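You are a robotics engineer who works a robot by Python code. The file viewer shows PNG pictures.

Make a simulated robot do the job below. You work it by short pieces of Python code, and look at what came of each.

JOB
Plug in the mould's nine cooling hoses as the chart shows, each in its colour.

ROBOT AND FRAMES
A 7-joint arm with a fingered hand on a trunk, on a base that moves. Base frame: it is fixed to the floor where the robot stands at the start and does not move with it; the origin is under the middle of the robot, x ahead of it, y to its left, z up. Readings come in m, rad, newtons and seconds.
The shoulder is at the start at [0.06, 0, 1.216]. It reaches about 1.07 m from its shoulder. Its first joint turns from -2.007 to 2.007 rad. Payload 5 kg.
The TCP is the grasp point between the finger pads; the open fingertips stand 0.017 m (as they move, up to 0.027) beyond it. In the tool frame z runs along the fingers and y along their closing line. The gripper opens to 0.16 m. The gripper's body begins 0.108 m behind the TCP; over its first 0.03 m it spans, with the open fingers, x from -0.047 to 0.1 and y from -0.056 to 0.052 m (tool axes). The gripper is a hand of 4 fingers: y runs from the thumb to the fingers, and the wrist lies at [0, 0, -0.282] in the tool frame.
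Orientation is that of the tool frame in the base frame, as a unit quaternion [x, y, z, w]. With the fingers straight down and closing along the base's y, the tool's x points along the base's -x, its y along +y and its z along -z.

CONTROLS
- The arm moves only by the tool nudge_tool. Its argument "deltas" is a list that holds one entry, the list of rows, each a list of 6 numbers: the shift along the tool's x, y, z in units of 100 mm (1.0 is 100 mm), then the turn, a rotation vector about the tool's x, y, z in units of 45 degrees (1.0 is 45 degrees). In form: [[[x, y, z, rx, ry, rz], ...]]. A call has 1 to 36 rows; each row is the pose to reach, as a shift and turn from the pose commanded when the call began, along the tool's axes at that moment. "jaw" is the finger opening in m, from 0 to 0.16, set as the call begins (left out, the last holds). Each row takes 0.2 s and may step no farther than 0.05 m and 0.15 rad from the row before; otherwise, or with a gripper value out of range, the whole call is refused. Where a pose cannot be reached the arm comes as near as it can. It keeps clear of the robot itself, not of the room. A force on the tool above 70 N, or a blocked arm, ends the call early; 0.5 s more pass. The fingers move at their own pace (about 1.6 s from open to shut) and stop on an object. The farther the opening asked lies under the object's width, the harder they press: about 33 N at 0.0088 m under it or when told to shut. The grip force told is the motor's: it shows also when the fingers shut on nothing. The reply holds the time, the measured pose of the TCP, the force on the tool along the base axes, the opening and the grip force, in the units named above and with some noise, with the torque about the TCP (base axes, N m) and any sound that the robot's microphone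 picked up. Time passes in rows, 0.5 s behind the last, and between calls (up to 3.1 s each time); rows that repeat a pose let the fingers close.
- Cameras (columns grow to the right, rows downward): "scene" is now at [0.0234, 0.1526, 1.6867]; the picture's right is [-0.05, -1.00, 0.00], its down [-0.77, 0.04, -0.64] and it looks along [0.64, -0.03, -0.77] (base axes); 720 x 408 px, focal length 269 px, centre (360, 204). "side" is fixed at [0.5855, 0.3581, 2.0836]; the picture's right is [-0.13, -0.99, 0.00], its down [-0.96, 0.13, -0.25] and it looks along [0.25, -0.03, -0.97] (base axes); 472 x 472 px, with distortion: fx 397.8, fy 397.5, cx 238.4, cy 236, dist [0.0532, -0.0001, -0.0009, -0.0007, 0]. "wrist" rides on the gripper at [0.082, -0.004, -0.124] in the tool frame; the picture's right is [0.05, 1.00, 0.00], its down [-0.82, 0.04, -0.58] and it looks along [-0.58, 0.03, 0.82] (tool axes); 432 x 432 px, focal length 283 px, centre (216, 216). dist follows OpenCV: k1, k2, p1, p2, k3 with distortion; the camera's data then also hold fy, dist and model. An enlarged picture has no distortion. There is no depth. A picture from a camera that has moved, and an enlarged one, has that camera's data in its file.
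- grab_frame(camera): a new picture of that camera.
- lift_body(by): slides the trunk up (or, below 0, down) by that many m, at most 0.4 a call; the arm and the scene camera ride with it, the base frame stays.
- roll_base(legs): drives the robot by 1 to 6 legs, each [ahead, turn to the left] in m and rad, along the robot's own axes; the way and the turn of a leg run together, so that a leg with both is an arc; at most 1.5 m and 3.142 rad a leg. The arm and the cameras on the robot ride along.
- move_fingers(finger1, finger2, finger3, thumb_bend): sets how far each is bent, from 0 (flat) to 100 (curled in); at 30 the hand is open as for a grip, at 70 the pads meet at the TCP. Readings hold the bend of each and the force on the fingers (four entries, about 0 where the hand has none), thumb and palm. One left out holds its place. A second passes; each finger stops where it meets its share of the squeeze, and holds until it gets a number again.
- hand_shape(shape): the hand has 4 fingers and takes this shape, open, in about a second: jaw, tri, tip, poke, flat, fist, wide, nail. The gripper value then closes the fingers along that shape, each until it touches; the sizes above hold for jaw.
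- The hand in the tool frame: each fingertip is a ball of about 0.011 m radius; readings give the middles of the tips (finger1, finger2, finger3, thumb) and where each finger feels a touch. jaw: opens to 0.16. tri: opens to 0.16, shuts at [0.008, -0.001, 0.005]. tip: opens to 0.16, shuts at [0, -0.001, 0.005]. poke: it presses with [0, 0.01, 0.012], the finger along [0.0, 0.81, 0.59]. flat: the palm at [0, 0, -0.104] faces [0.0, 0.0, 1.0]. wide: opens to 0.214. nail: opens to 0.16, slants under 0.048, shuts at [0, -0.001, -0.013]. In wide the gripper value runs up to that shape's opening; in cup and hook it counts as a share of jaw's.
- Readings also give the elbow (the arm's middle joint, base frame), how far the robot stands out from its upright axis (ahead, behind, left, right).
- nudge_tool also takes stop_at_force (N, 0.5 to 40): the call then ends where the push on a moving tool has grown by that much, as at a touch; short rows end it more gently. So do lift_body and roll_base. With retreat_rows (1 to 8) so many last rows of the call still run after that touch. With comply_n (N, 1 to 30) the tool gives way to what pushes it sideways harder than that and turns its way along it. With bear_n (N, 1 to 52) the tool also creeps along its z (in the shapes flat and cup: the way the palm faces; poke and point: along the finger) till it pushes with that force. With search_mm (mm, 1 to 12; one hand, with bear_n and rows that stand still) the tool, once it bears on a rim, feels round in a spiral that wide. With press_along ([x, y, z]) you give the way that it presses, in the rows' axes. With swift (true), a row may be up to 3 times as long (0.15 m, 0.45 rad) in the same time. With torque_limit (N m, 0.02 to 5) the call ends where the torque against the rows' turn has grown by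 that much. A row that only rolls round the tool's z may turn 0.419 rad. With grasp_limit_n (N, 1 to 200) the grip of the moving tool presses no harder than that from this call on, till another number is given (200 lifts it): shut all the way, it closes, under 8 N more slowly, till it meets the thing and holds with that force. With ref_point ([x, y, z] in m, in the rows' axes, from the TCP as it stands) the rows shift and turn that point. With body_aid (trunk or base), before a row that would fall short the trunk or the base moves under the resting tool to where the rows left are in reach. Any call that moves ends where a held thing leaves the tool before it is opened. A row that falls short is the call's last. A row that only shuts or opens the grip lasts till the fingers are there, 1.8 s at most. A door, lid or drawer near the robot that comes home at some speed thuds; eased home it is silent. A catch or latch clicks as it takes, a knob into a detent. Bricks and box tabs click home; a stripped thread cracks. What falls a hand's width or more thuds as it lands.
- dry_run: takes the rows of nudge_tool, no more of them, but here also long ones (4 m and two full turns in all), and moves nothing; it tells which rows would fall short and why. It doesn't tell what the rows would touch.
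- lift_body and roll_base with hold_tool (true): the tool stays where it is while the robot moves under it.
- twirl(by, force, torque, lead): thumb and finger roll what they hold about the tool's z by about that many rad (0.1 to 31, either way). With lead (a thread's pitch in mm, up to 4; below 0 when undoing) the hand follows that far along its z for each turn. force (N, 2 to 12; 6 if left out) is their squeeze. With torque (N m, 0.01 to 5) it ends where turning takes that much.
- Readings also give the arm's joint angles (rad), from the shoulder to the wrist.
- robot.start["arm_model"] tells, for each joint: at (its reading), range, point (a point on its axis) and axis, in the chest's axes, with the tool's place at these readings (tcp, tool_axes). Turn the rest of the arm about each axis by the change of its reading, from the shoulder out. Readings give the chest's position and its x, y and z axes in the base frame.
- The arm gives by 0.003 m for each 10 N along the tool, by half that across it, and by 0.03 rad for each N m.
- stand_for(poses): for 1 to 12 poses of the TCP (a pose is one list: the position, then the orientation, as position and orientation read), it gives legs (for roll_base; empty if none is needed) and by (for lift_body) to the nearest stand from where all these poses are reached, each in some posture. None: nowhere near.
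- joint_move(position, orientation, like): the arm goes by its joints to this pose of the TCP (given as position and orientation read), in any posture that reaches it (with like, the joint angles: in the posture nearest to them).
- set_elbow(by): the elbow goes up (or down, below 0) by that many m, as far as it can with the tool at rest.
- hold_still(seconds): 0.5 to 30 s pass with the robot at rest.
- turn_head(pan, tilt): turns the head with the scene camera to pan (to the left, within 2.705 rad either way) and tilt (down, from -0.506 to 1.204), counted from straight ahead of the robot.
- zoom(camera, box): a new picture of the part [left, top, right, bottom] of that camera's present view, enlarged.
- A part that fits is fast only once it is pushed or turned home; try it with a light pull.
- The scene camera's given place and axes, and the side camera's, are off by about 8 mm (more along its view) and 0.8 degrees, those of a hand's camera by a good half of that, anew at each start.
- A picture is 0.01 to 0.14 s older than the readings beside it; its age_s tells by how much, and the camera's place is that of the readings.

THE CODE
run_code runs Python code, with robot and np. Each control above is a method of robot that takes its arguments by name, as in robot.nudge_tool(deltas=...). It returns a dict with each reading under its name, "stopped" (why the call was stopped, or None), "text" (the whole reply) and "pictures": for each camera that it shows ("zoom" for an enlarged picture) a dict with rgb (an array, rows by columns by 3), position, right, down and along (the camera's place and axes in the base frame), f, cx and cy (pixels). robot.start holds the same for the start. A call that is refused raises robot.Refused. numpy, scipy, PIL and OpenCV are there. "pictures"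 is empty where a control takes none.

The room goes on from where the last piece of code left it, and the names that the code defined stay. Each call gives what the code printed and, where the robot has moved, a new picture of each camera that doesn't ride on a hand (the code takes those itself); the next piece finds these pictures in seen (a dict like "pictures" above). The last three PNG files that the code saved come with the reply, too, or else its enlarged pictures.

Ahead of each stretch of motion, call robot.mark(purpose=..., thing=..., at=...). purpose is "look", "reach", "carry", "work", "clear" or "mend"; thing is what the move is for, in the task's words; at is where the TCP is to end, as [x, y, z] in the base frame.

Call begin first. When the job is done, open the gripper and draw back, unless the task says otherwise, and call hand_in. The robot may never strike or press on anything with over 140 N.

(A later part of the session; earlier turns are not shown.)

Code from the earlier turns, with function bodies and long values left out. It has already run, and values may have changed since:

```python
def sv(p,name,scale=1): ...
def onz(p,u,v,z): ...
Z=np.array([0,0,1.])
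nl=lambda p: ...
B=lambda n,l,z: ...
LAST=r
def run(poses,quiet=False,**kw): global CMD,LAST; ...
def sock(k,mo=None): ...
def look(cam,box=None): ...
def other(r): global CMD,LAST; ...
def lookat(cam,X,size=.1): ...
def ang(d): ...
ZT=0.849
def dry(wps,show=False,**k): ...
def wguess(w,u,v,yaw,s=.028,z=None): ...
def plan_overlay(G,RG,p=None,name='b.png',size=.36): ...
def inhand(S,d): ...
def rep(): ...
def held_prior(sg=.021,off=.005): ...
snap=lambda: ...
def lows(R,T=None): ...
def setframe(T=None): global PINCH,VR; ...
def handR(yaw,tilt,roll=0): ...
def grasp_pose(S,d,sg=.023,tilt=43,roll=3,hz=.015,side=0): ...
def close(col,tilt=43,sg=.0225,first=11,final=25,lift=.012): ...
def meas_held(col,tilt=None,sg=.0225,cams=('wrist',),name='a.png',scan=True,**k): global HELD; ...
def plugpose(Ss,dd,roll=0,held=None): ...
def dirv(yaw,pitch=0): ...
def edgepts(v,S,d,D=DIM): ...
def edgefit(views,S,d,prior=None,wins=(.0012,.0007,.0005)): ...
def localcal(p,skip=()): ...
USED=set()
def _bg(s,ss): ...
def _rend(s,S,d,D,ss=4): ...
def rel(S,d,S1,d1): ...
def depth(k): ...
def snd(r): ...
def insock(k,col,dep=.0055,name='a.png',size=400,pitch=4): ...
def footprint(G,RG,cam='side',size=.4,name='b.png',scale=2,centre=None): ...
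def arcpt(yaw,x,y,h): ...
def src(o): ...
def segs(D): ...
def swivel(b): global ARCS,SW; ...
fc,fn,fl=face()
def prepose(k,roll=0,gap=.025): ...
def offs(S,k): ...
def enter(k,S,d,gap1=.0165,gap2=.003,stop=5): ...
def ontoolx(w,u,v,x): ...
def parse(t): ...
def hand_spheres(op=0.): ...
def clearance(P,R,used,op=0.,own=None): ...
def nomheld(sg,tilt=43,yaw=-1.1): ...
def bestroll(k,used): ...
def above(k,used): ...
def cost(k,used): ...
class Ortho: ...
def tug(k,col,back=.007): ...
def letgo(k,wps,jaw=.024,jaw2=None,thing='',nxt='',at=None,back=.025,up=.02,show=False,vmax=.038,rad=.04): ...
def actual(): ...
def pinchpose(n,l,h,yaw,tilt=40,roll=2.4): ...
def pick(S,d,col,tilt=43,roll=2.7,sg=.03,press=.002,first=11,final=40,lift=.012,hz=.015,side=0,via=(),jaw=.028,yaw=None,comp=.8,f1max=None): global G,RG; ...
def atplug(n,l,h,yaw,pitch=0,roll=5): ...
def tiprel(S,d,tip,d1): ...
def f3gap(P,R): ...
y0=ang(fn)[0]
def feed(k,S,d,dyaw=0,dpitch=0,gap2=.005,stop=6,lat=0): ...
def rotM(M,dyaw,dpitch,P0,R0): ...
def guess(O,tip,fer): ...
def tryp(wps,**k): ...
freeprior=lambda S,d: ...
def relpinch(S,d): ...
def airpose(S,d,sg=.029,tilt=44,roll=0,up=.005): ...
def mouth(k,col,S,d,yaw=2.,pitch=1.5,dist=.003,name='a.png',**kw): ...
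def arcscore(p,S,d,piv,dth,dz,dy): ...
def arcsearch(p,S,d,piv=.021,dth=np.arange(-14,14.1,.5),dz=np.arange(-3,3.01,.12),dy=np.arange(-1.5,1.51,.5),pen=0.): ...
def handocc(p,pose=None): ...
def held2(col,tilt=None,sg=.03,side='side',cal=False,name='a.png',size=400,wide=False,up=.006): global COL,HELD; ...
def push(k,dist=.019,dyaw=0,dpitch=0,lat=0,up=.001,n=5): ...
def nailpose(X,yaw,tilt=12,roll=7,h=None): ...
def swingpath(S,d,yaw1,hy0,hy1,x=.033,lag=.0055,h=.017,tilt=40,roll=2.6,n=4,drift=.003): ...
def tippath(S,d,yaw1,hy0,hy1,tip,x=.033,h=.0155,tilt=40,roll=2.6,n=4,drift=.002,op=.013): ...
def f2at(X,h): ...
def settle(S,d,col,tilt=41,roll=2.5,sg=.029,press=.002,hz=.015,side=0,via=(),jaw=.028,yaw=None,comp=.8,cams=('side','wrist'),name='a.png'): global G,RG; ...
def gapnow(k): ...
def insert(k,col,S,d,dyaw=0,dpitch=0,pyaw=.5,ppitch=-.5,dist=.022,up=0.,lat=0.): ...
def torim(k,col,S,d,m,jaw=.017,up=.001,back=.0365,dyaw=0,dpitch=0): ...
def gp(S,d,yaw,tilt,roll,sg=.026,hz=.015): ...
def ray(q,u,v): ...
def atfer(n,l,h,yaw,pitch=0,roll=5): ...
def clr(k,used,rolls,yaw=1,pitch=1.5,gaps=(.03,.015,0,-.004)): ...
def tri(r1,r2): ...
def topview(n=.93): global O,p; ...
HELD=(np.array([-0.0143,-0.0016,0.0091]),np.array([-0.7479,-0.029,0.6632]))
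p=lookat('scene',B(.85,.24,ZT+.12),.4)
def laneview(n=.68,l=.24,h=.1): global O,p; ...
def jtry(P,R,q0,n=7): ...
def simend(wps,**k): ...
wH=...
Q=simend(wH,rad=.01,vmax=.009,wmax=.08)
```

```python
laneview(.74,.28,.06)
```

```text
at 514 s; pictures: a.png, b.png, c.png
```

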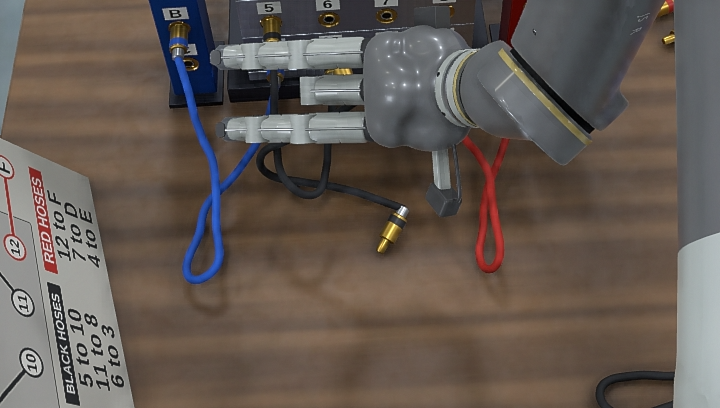

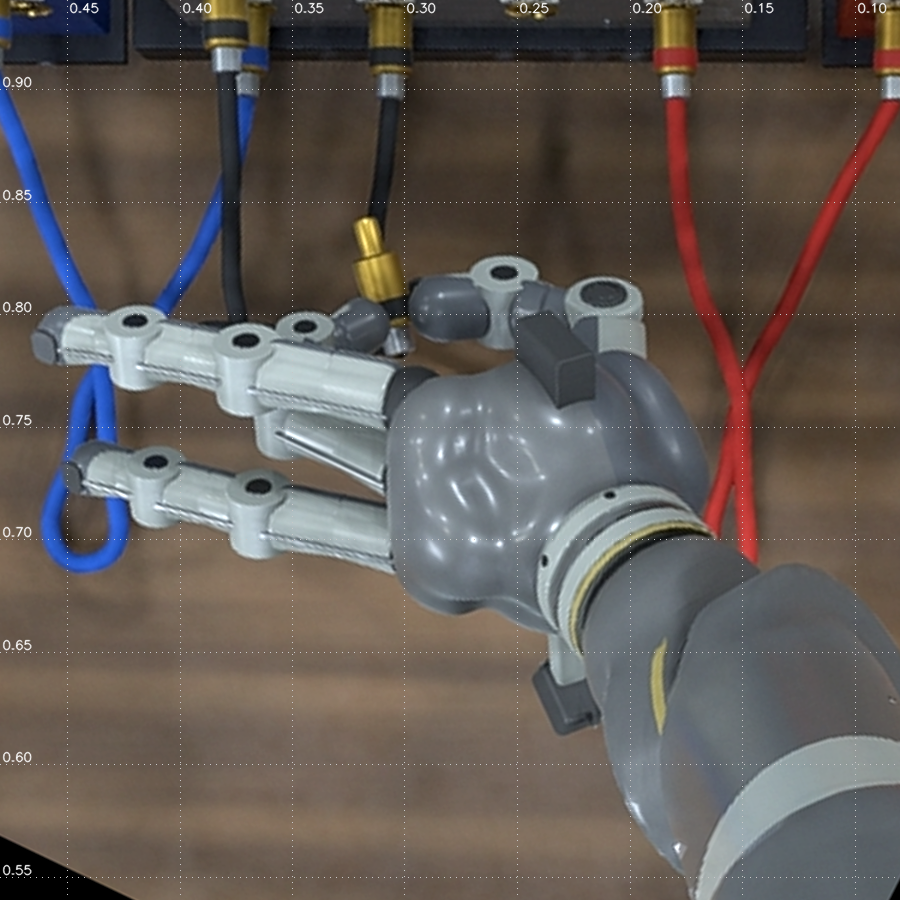

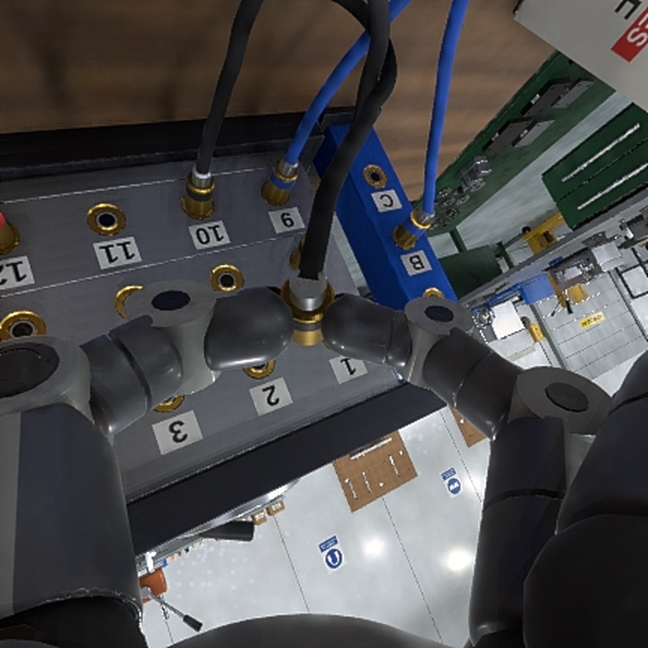

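```python
wI=[atfer(.72,.275,.185,16,6,28),atfer(.69,.268,.145,14,5,36),atfer(.70,.258,.085,8,3,48)]
Q=simend(wI,rad=.015,vmax=.011,wmax=.08);print(Q[::4].round(2))
r=run(dry(wI,rad=.015,vmax=.011,wmax=.08,acc=.003))
```

```text
[[ 0.09  0.81  0.12  2.2  -0.63 -0.79 -0.69  0.  ]
 [ 0.14  0.84  0.12  2.27 -0.65 -0.89 -0.7   0.  ]
 [ 0.23  0.95  0.13  2.26 -0.69 -1.01 -0.67  0.  ]
 [ 0.31  1.11  0.15  2.17 -0.75 -1.08 -0.57  0.  ]]
t 518.1 nl [0.7176 0.2622 0.9356] err [-0.0403  0.2104  0.0309] F [ 0.1 -0.6 -0.5] T [-0.01  0.03  0.  ] gap 0.1259 grip 25.9 q [ 0.37  1.23  0.15  2.08 -0.83 -1.13 -0.46]
at 518 s; pictures: scene, side
```

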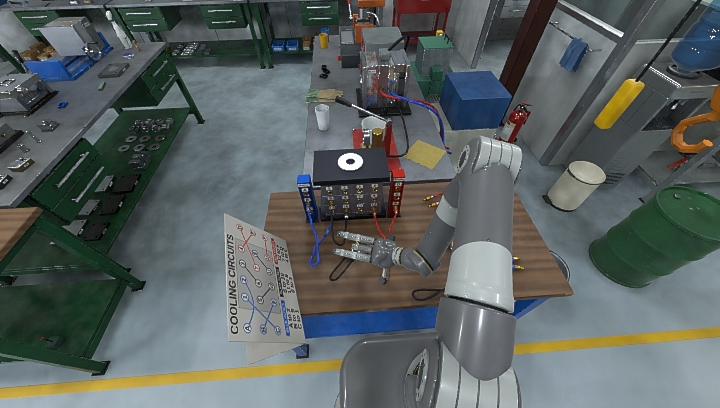

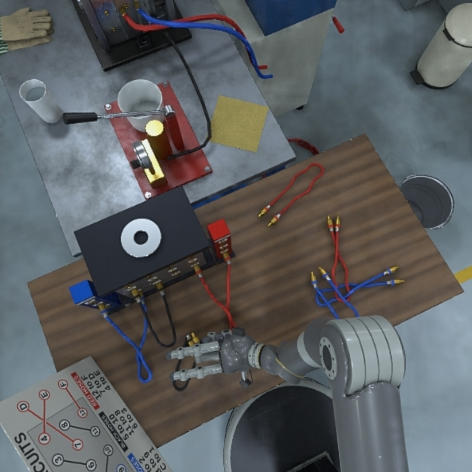

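```python
laneview(.72,.28,.04)
```

```text
at 518 s; pictures: a.png, b.png, c.png
```

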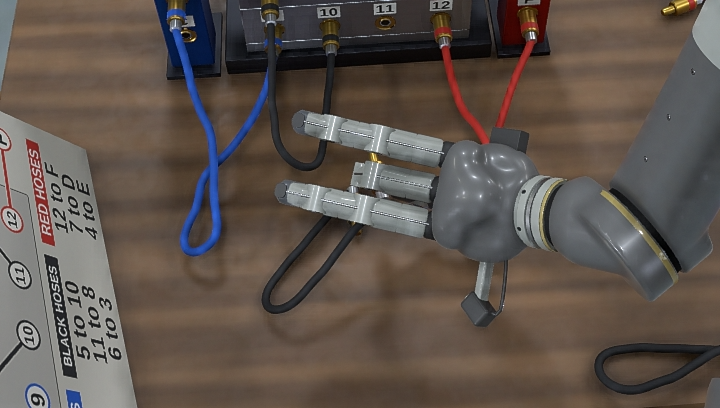

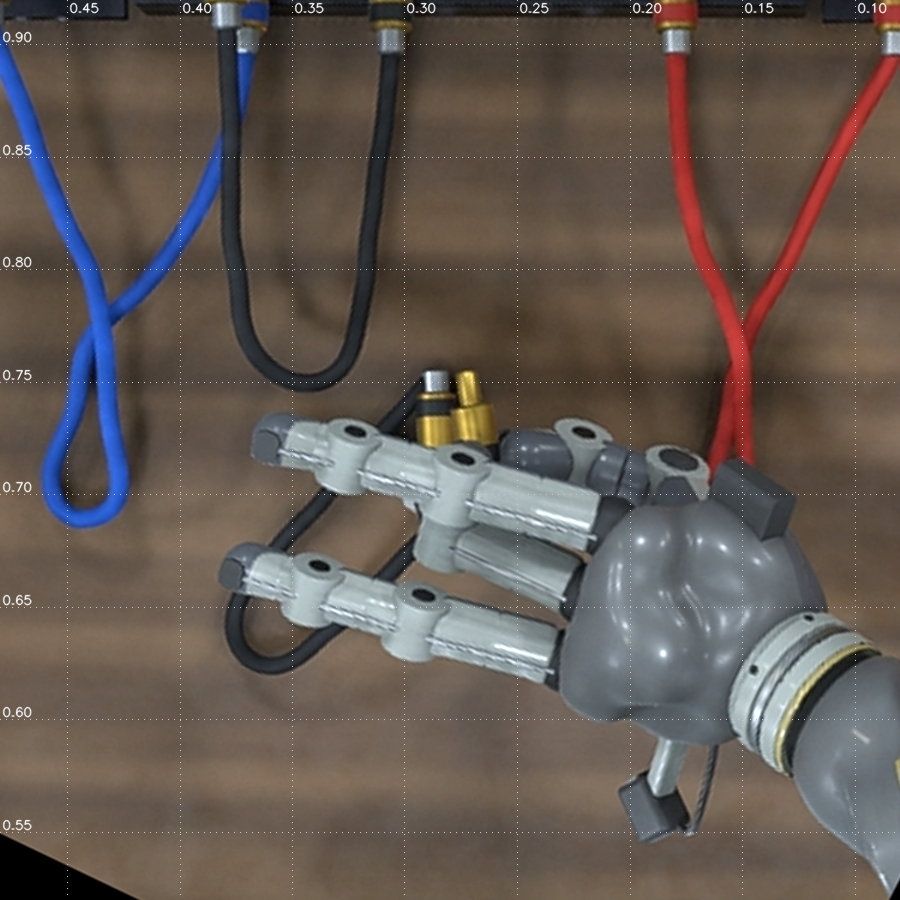

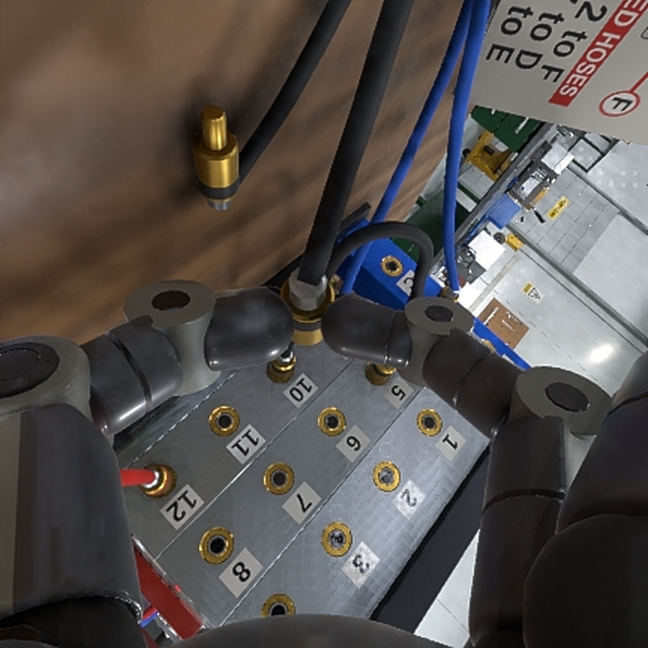

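```python
wJ=[atfer(.735,.262,.072,4,3,56),atfer(.80,.265,.068,2,3,58)]
r=run(dry(wJ,rad=.015,vmax=.011,wmax=.08,acc=.003));laneview(.76,.26,.04)
```

```text
t 520.6 nl [0.8168 0.2684 0.9192] err [-1.1614  1.466   0.3872] F [ 0.2 -0.1 -1.1] T [0.01 0.03 0.01] gap 0.1259 grip 26.2 q [ 0.39  1.38  0.24  1.76 -0.93 -1.1  -0.19]
at 521 s; pictures: scene, side, a.png, b.png, c.png
```

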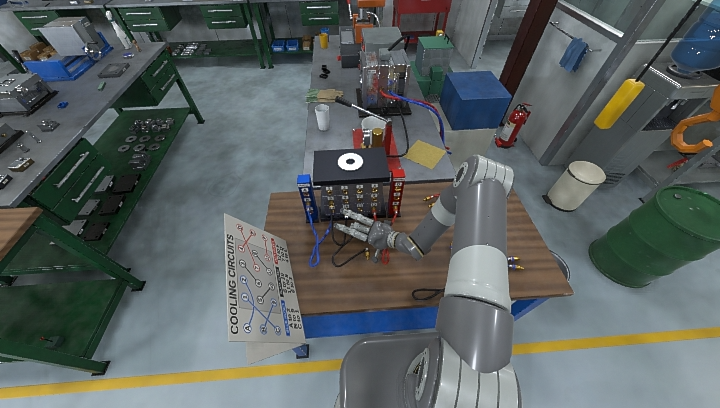

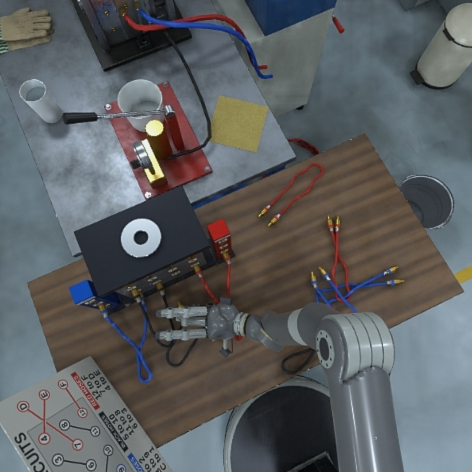

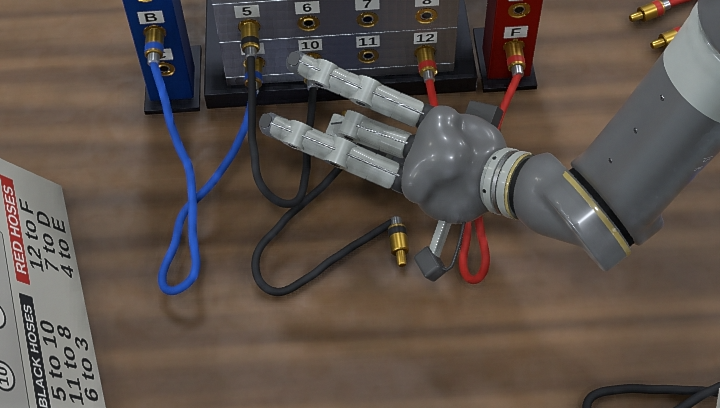

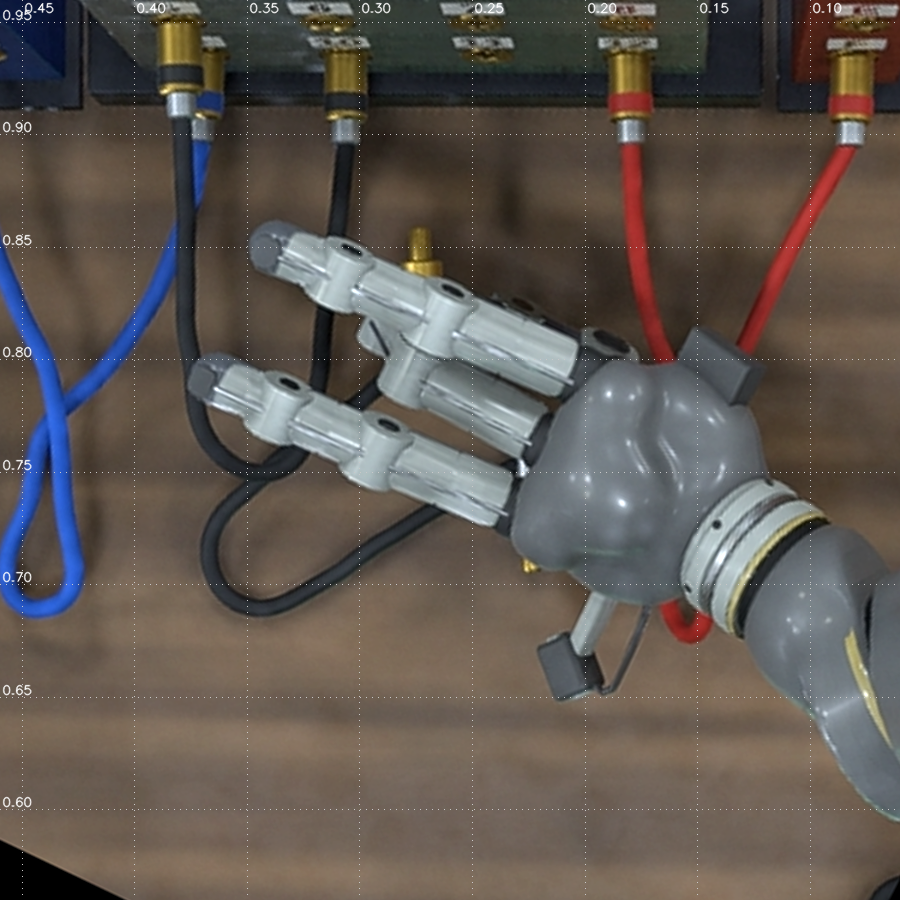

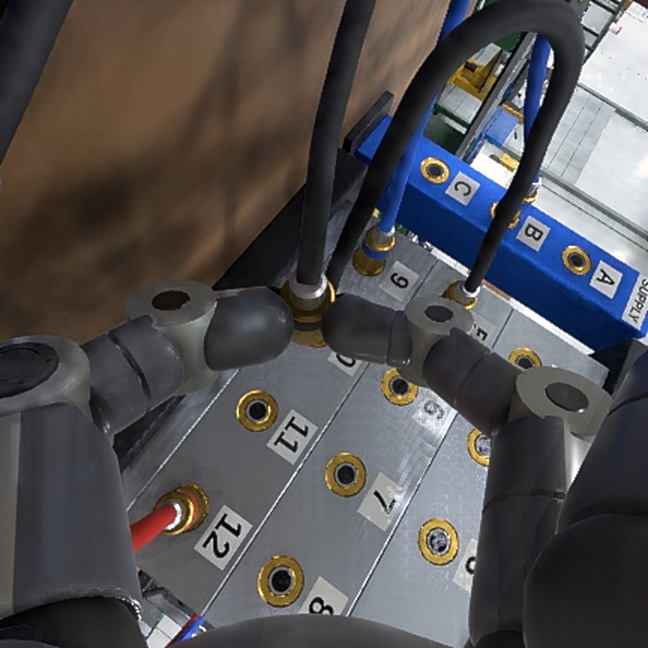

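```python
Pe,Re=plugpose(sock('11')-fn*.028,dirv(y0+.2,2.),58)
r=run(dry([atfer(.845,.258,.067,1,2,58),(Pe,Re)],rad=.012,vmax=.011,acc=.003));rep()
H0=HELD
S,d,im=held2('k',cal=True,size=450,name='c.png');print(offs(S+d*.014,'11'),'f3',f3gap(*actual()),H0,HELD)
p=lookat('scene',B(.78,.25,ZT+.04),.3);sv(p,'a.png')
```

```text
t 522.6 nl [0.8739 0.2414 0.9136] err [-2.5573  0.6642 -0.58  ] F [-2.2  1.  -0.4] T [ 0.04  0.04 -0.33] gap 0.1259 grip 26.4 q [ 0.38  1.41  0.23  1.59 -1.02 -1.05 -0.02]  
 pinch z 0.9173 ff [0.0, 26.1, 0.0, 0.0, 26.6, 0.0] touch [None, [0.0037, 0.0062, -0.0013], None, [0.003, -0.0112, -0.002]] tips [[28.9, 119.0, -10.1], [-0.5, 12.5, -10.5], [-30.2, 123.4, -13.7], [-0.6, -18.6, -14.0]]
sockets 3 [0.8 0.3] [0.2 0. ]
plug [0.8916 0.2412 0.9134] (0.7, 3.5) (27.9, 1.5, -0.5, 0.0, 'alt', 18.7) (28.3, 0.2, 0.1, -0.0) | back 24.2 up 9.5, y -1.5, tilt 34.6 yaw 0.4
[-17.8   2.1   0.2] f3 0.02980513986513444 (array([-0.0158, -0.0019,  0.0103]), array([-0.8173, -0.0229,  0.5758])) (array([-0.0151, -0.0014,  0.0095]), array([-0.8231,  0.0064,  0.5679]))
at 523 s; pictures: scene, side, c.png, a.png
```

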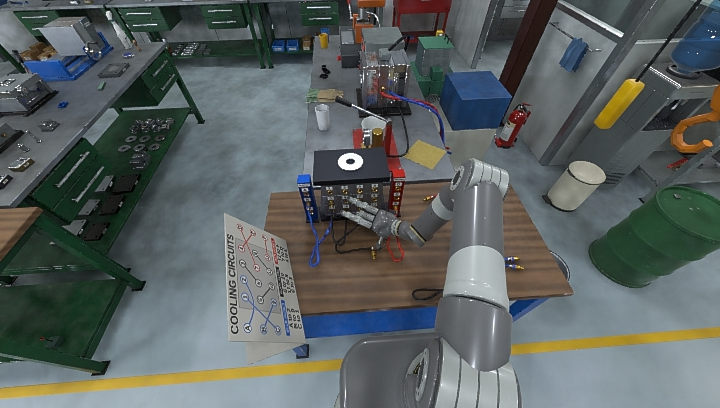

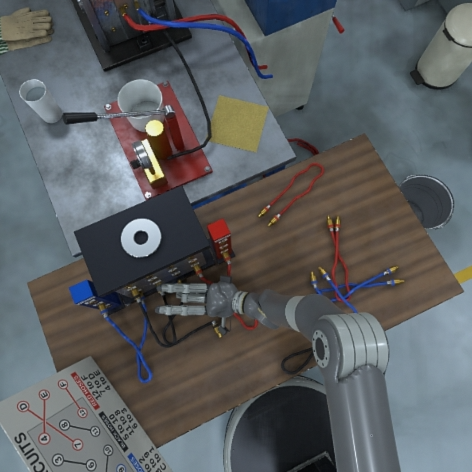

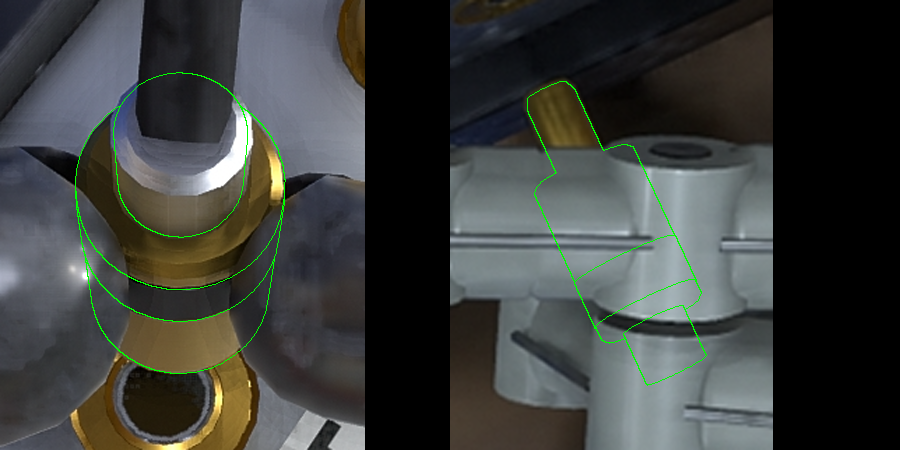

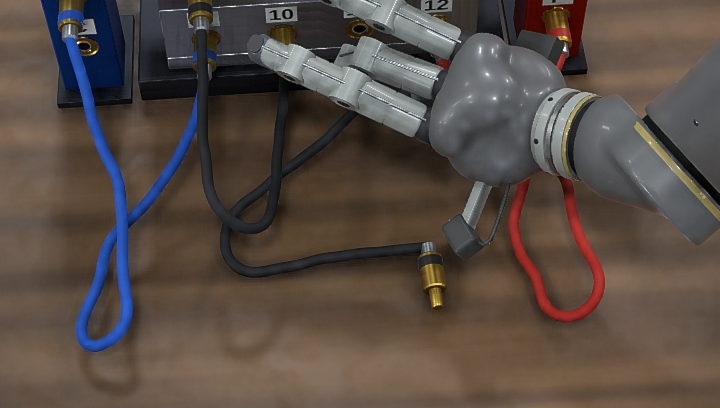

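```python
S,d,o=mouth('11','k',S,d,yaw=.3,pitch=2.5);print(LAST['wrist_torque'],[(round(float(a)*1e3,1),b) for a,b in clearance(*actual(),USED,0,own='11')[:4]])
```

```text
sockets 4 [0.2 1.3] [0.3 0.1]
plug [0.9043 0.2364 0.912 ] (-0.9, 2.6) (25.8, 0.0, -0.1, 0.0, 'alt', 20.7) (26.1, 0.0, 0.0, -0.0) | back 24.3 up 9.5, y -1.6, tilt 34.6 yaw 0.3
tip [-5.  -3.1 -1.4] dir (-0.9, 2.6) f3 gap 14.2 F [-7.4 -2.2 -1.7]
[0.04, 0.04, -0.58] [(13.8, 'th-12'), (14.1, 'f3-face'), (17.4, 'th-bench'), (26.9, 'th-base')]
at 523 s; pictures: scene, side, a.png
```

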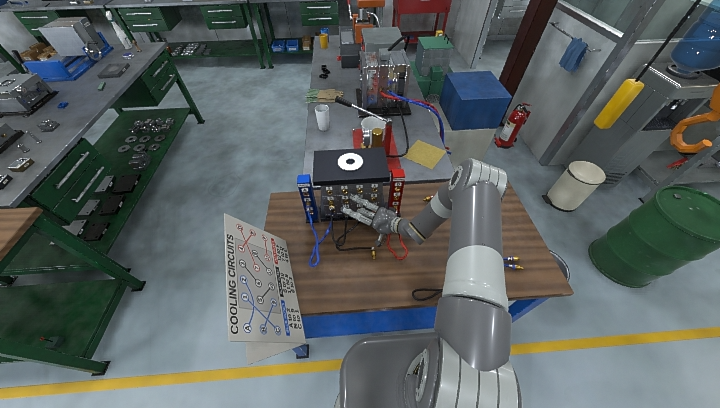

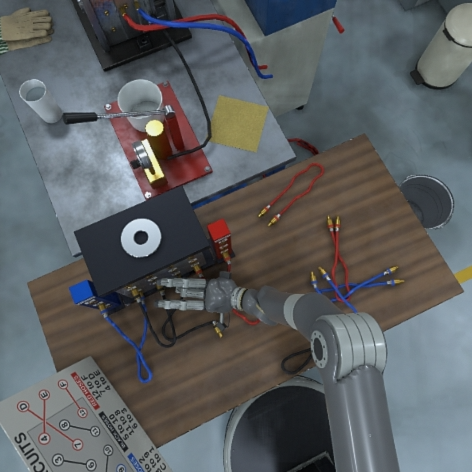

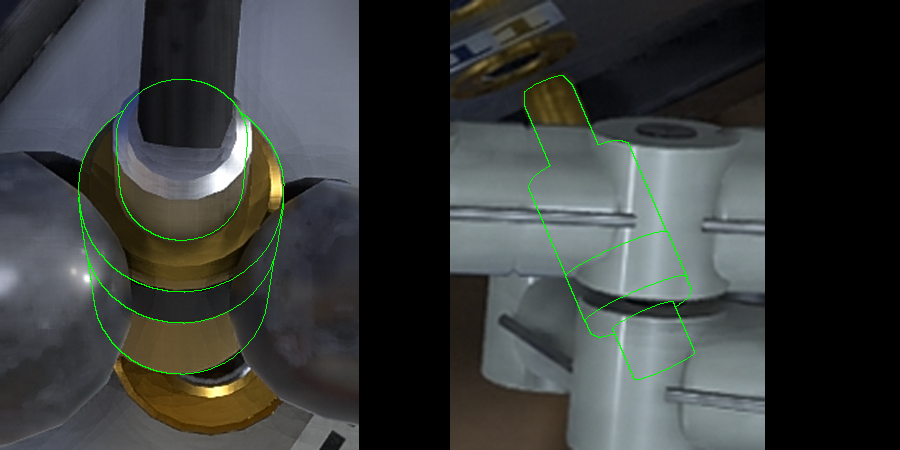

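```python
p=lookat('scene',B(.85,.16,ZT+.06),.2);sv(p,'a.png');q=lookat('side',B(.85,.16,ZT+.06),.2);sv(q,'b.png',1.6);sv(look('wrist'),'c.png',1.8)
print(LAST['text'])
```

```text
time: 523.4
position: [0.7697, 0.5012, 0.9133]
orientation: [0.01, 0.84, 0.503, 0.204]
force: [-6.4, -4.4, -1.7]
wrist_torque: [0.04, 0.04, -0.58]
finger_gap: 0.126
grasp_force: 25.8
shape: fingers
bend: [7.0, 73.0, 1.0, 58.0]
finger forces: [0.1, 26.0, 0.0, 0.0, 26.5, 0.0]
fingertips: [[0.0289, 0.119, -0.0101], [-0.0005, 0.0125, -0.0105], [-0.0302, 0.1234, -0.0137], [-0.0006, -0.0186, -0.014]]
touch: [-, [0.0029, 0.0065, -0.0016], -, [0.0036, -0.011, -0.002]]
joint angles: [0.374, 1.41, 0.232, 1.56, -1.014, -1.019, 0.01]
elbow: [0.5605, 0.1822, 1.4002]
joints allow a turn about the tool's z of: [3.142, -4.189]
trunk travel left (down, up): [-0.985, 0.005]
robot x, y, heading: [0.1153, 0.1832, 0.3]
stands out: [0.749, 0.302, 0.345, 0.345]
chest position: [0.1155, 0.1832, 1.3752]
chest axes: [[0.9554, 0.2954, 0.0004], [-0.2954, 0.9554, 0.0001], [-0.0003, -0.0002, 1.0]]
head pan, tilt: [-0.051, 0.876]
at 523 s; pictures: a.png, b.png, c.png
```

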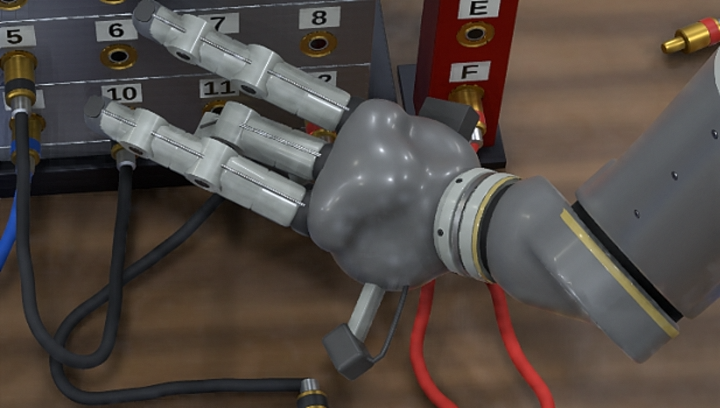

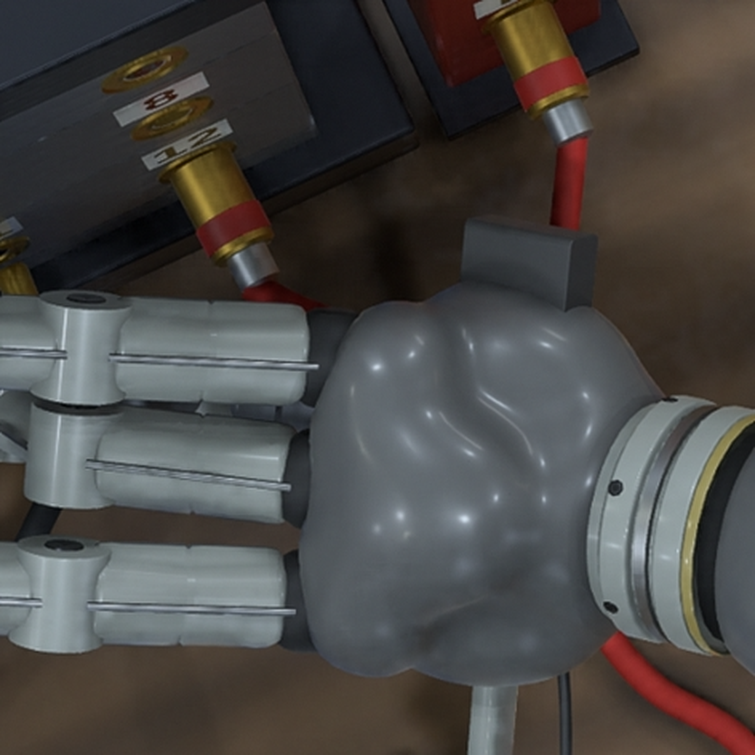

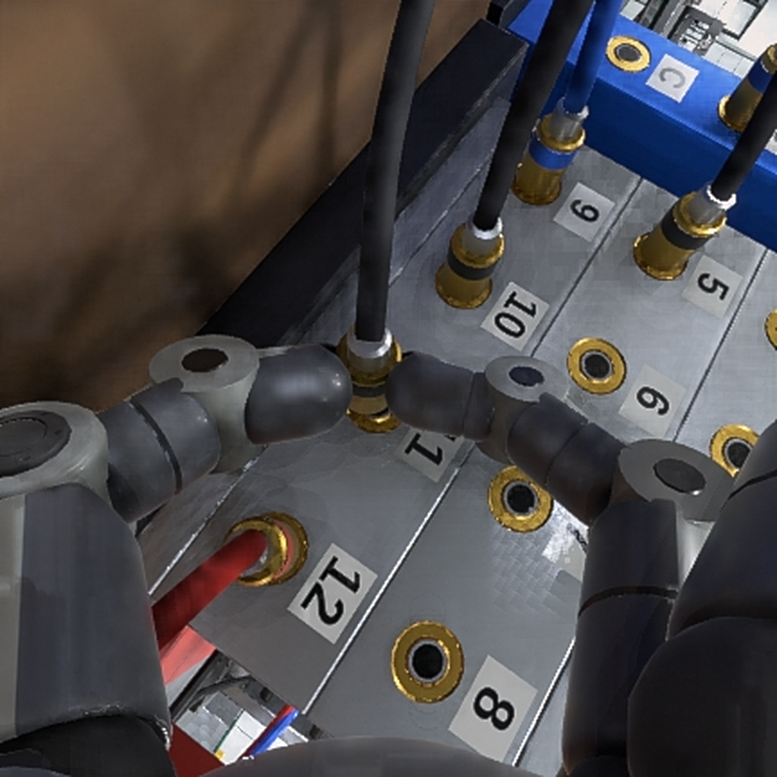

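```python
def pp(k,gap,right,up,roll,yaw=2.,pitch=1.5): return plugpose(sock(k)-fn*gap-fl*right+Z*up,dirv(y0+yaw,pitch),roll)
clr('11',USED,(-6,-4,-2,0,2),yaw=1.5,pitch=1.5,gaps=(.03,.015,.006,0))
robot.mark(purpose='mend',thing='black hose plug, to come at port 11 with a level hand',at=pp('11',.03,0,0,-3)[0].tolist())
r=run(dry([pp('11',.05,0,.012,55),pp('11',.056,.022,.032,35)],rad=.012,vmax=.012,wmax=.09,acc=.004))
r=other(robot.move_fingers(finger1=28));rep()
```

```text
11 -6 [(-2.2, 'f3-9'), (-0.1, 'f2-10'), (3.4, 'f3-5'), (7.7, 'th-12')]
11 -4 [(1.2, 'f2-10'), (1.6, 'f3-9'), (2.0, 'f3-5'), (6.3, 'th-12')]
11 -2 [(0.4, 'f3-5'), (2.2, 'f1-9'), (2.4, 'f2-10'), (5.0, 'th-12')]
11 0 [(-1.3, 'f3-5'), (1.0, 'f1-9'), (3.6, 'f2-10'), (3.6, 'th-12')]
11 2 [(-3.2, 'f3-5'), (0.7, 'f1-9'), (2.3, 'th-12'), (4.8, 'f2-10')]
t 525.5 nl [0.8497 0.2205 0.9451] err [ 0.4898  1.8683 -0.7171] F [-0.5  2.5 -2.3] T [ 0.14 -0.01 -0.08] gap 0.1259 grip 26.8 q [ 0.19  1.11  0.09  1.87 -0.76 -0.81 -0.38]  
 pinch z 0.9520 ff [0.1, 26.3, 0.1, 0.1, 26.8, 0.1] touch [None, [0.0026, 0.0061, -0.0022], None, [0.004, -0.011, -0.0023]] tips [[29.7, 93.9, 4.7], [-0.5, 12.5, -10.5], [-30.2, 123.4, -13.7], [0.1, -19.9, -11.9]]
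at 526 s; pictures: scene, side
```

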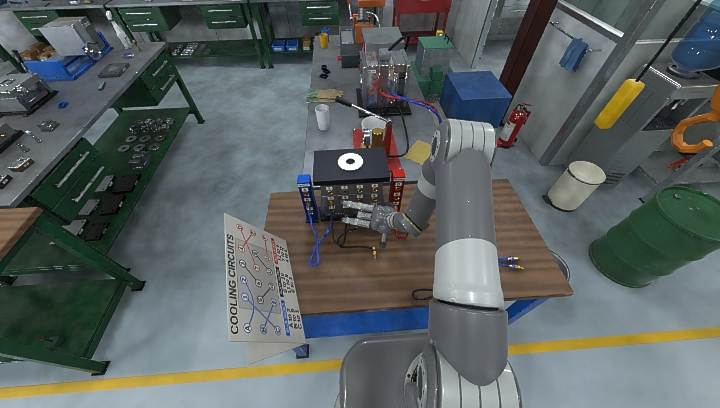

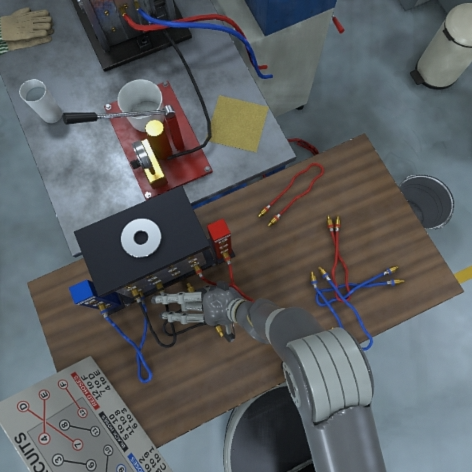

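```python
p=lookat('scene',B(.82,.15,ZT+.08),.26);sv(p,'a.png');q=lookat('side',B(.82,.14,ZT+.08),.24);sv(q,'b.png',1.6);sv(look('wrist'),'c.png',1.8)
```

```text
at 526 s; pictures: a.png, b.png, c.png
```

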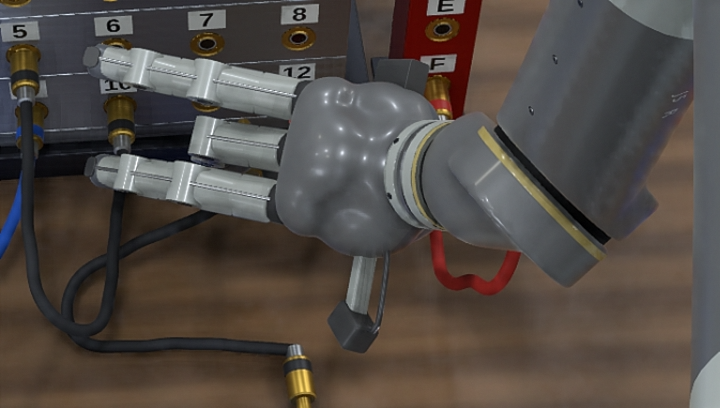

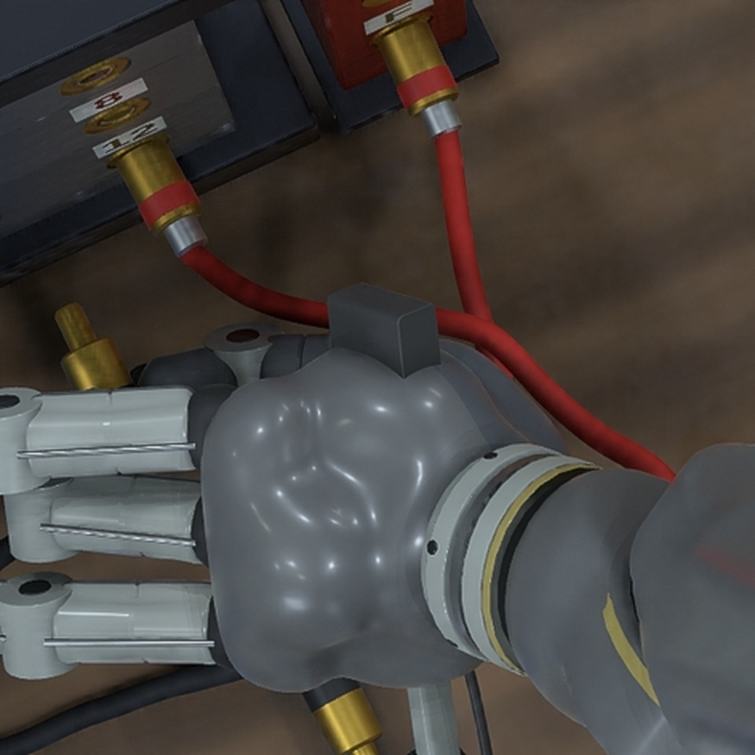

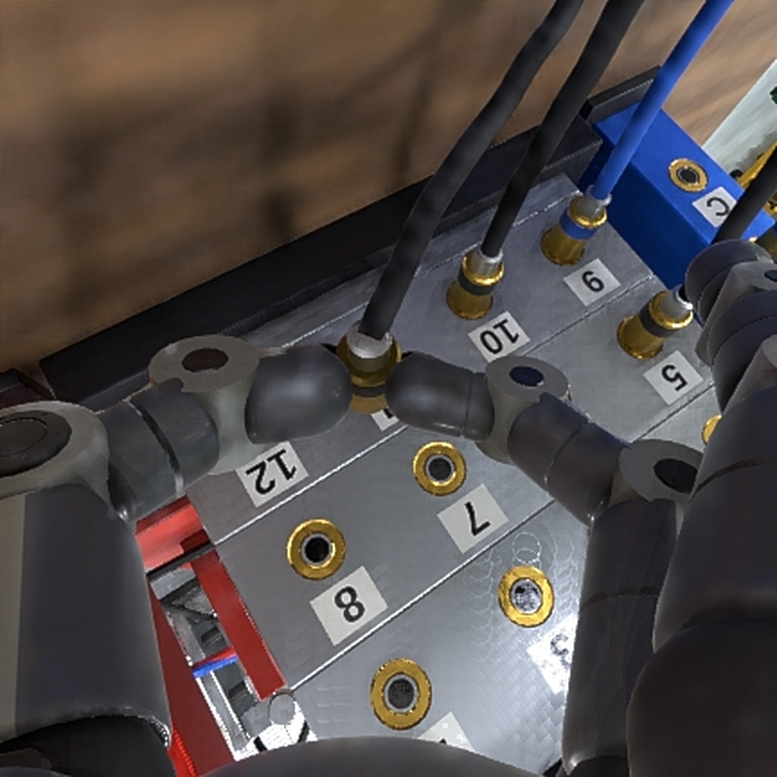

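```python
r=run(dry([pp('11',.075,-.005,.028,38),pp('11',.085,-.032,.03,40)],rad=.012,vmax=.01,wmax=.09,acc=.004))
p=lookat('scene',B(.78,.22,ZT+.06),.32);sv(p,'a.png');q=lookat('side',B(.80,.2,ZT+.06),.3);sv(q,'b.png',1.6)
```

```text
t 528.3 nl [0.8193 0.2736 0.9422] err [-1.1503  0.8498 -1.7632] F [-0.6 -1.1 -0.3] T [ 0.   -0.03  0.  ] gap 0.1022 grip 26.0 q [ 0.17  1.13  0.15  1.94 -0.64 -0.88 -0.43]
at 528 s; pictures: scene, side, a.png, b.png
```

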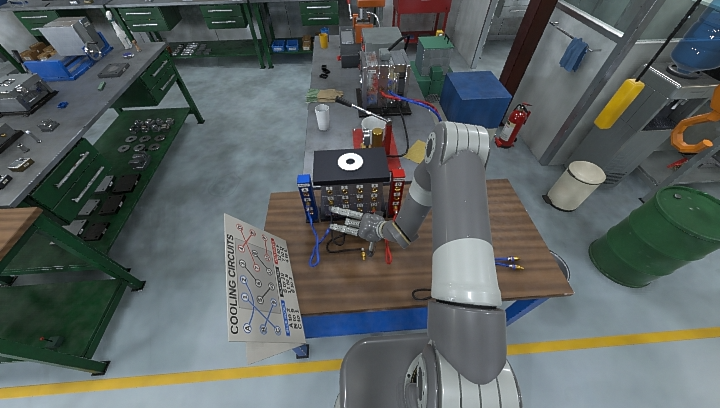

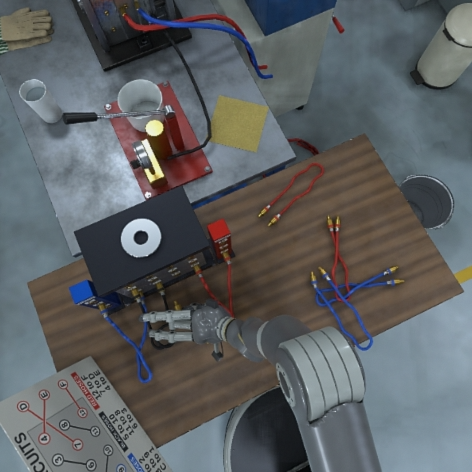

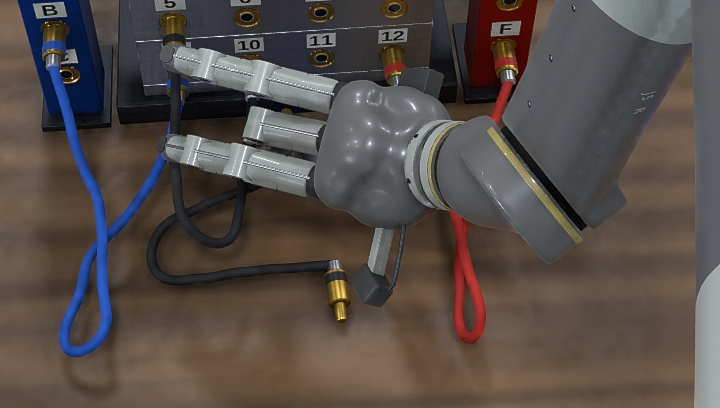

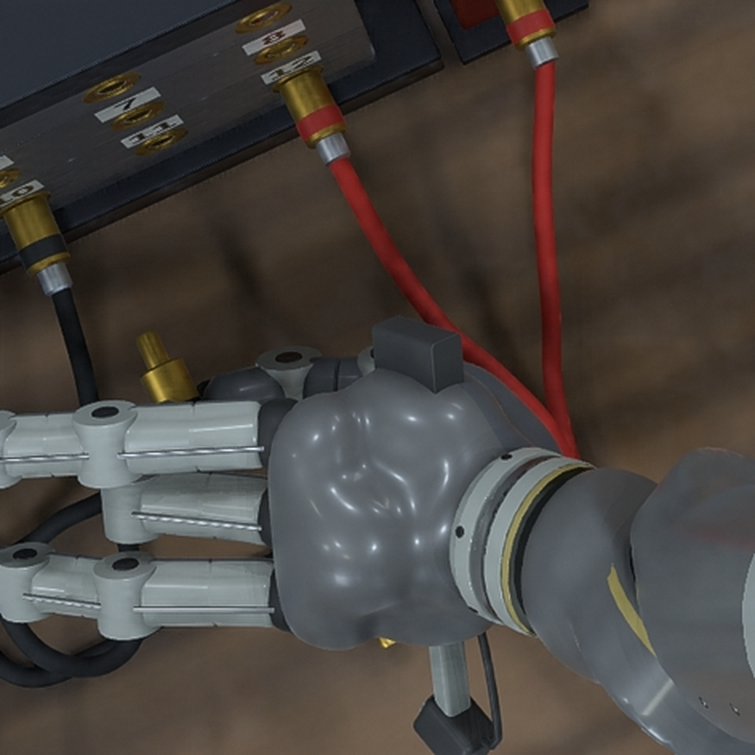

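```python
robot.mark(purpose='carry',thing='black hose plug to port 11',at=pp('11',0,0,0,-2)[0].tolist())
wps=[pp('11',.068,0,.036,25,yaw=0),pp('11',.056,.014,.028,3,yaw=-4),pp('11',.048,.011,.008,-2,yaw=-2),pp('11',.03,0,0,-2,yaw=1.5)]
r=run(dry(wps,rad=.008,vmax=.009,wmax=.08,acc=.004,show=True),stop_at_force=6);rep();print(r['wrist_torque'])
S,d,im=held2('k',cal=True,size=450,name='c.png');print(offs(S+d*.014,'11'),'f3',f3gap(*actual()))
p=lookat('scene',B(.83,.28,ZT+.06),.26);sv(p,'a.png');sv(look('wrist'),'b.png',1.8)
```

```text
15 rows
[[ 0.14  1.11  0.13  1.95 -0.59 -0.85 -0.47  0.  ]
 [ 0.01  1.04  0.03  1.97 -0.43 -0.74 -0.6   0.  ]
 [-0.23  1.02 -0.12  1.96 -0.17 -0.61 -0.77  0.  ]
 [-0.49  1.06 -0.3   1.92  0.05 -0.47 -0.89  0.  ]
 [-0.56  1.14 -0.36  1.84  0.08 -0.42 -0.94  0.  ]]
t 531.6 nl [0.8483 0.2312 0.9415] err [0. 0. 0.] F [-1.  -1.6  3. ] T [ 0.41 -0.12  0.01] gap 0.1022 grip 26.8 q [-0.47  1.05 -0.29  1.93  0.03 -0.49 -0.88] STOP stopped in row 11: the force on the tool changed by as much as was asked; the commanded pose now lies on the row's line, as far along as the tool got 
 pinch z 0.9499 ff [0.1, 26.2, 0.0, 0.0, 26.3, 0.0] touch [None, [0.0032, 0.0062, -0.0019], None, [0.0038, -0.0109, -0.0024]] tips [[29.6, 92.8, 5.2], [-0.5, 12.5, -10.5], [-30.1, 127.0, -16.6], [0.1, -19.9, -11.9]]
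[0.43, 0.01, 0.01]
sockets 2 [ 0.7 -0.3] [0.2 0. ]
plug [0.8668 0.2272 0.9409] (-4.7, 1.9) (28.8, 0.5, -0.3, 0.0, 'alt', 18.2) (28.1, 0.0, 0.0, -0.0) | back 23.7 up 8.7, y -1.8, tilt 34.2 yaw -1.2
[-42.5 -13.4  27.4] f3 0.04150570158253496
at 532 s; pictures: scene, side, c.png, a.png, b.png
```

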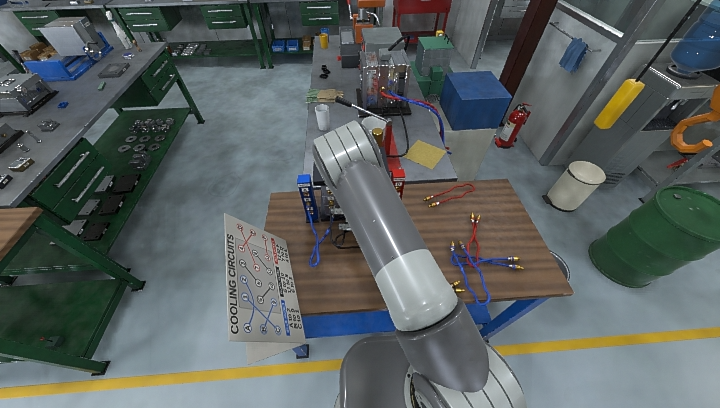

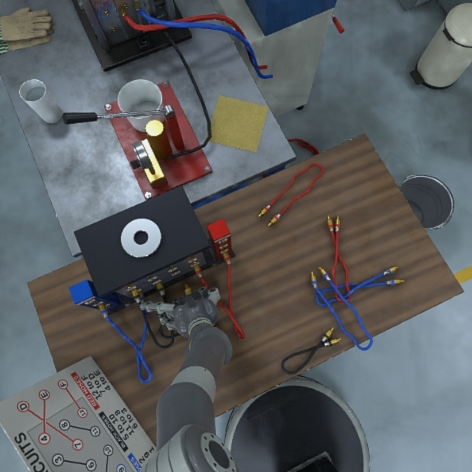

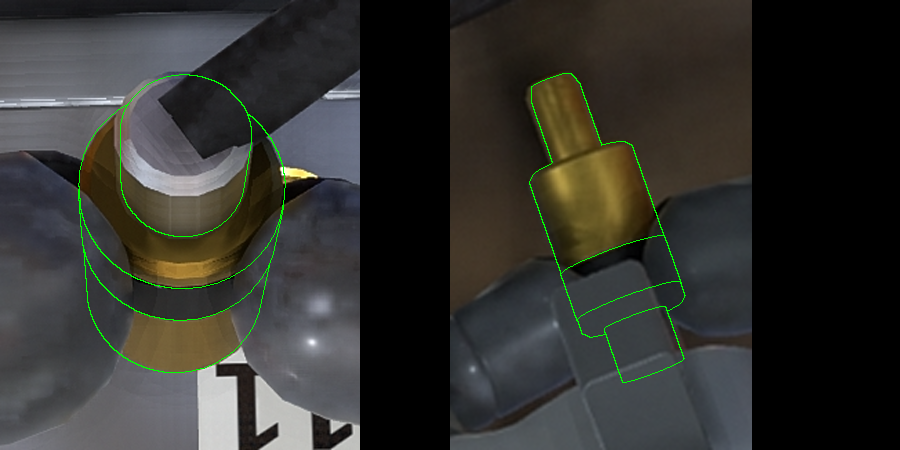

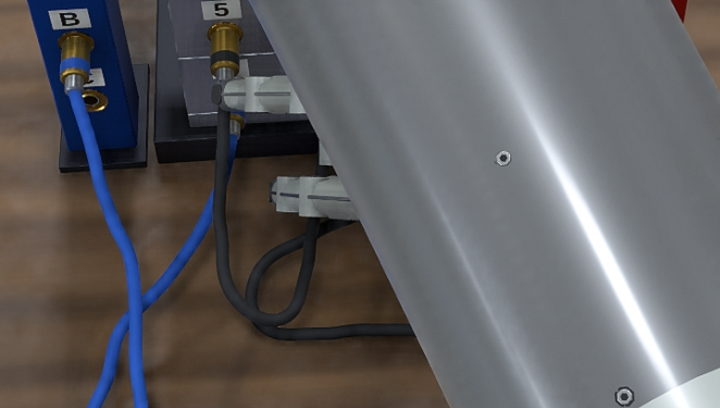

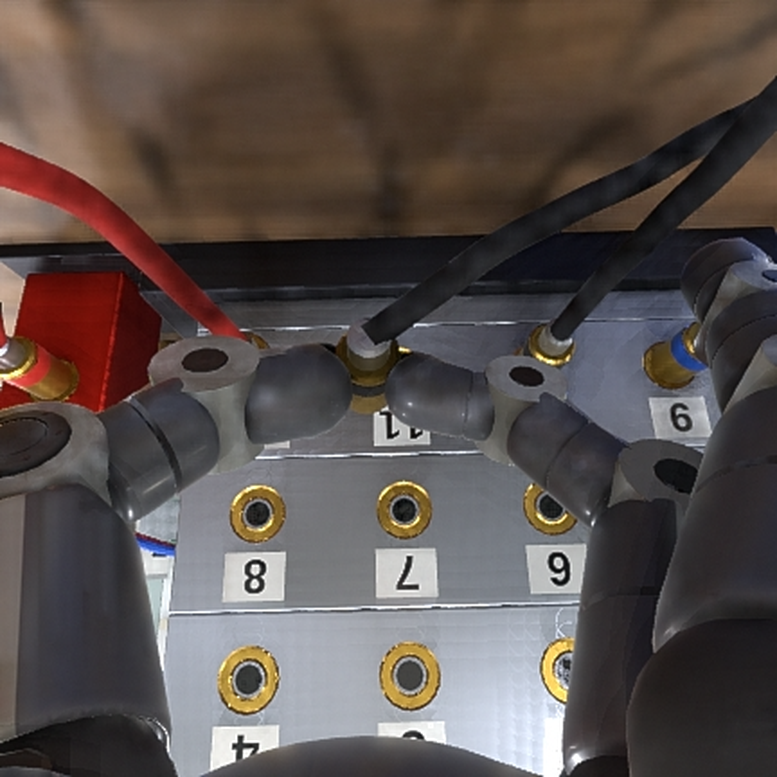

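```python
wps=[pp('11',.056,.022,.028,2,yaw=-4),pp('11',.055,.021,.012,0,yaw=-4),pp('11',.048,.009,.003,-2,yaw=-2),pp('11',.03,0,0,-3,yaw=1.5)]
r=run(dry(wps,rad=.005,vmax=.007,wmax=.08,acc=.004),stop_at_force=9);rep();print(r['wrist_torque'])
S,d,im=held2('k',cal=True,size=450,name='c.png');print(offs(S+d*.014,'11'),'f3',f3gap(*actual()))
q=lookat('side',B(.86,.29,ZT+.07),.22);sv(q,'a.png',1.6);sv(look('wrist'),'b.png',1.8)
```

```text
t 533.4 nl [0.8517 0.2215 0.9317] err [0. 0. 0.] F [-1.3 -2.   3.8] T [ 0.7  -0.11  0.14] gap 0.1031 grip 26.4 q [-0.46  1.08 -0.3   1.91  0.03 -0.51 -0.88] STOP stopped in row 5: the force on the tool changed by as much as was asked; the commanded pose now lies on the row's line, as far along as the tool got 
 pinch z 0.9421 ff [0.0, 26.1, 0.0, 0.0, 26.4, 0.0] touch [None, [0.005, 0.0066, -0.0016], None, [0.0043, -0.0115, -0.0024]] tips [[30.2, 94.1, 5.1], [-0.5, 12.5, -10.5], [-30.8, 128.0, -17.6], [0.1, -19.9, -11.9]]
[0.7, 0.11, 0.14]
sockets 3 [0.5 0.4] [0.2 0.1]
plug [0.8702 0.2187 0.9326] (-3.8, 2.3) (27.8, 0.0, -0.1, 0.0, 'alt', 14.9) (29.2, 0.0, 0.0, -0.0) | back 23.8 up 8.7, y -1.7, tilt 34.3 yaw -0.6
[-39.1 -21.6  19.1] f3 0.0388620312698779
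at 533 s; pictures: scene, side, c.png, a.png, b.png
```

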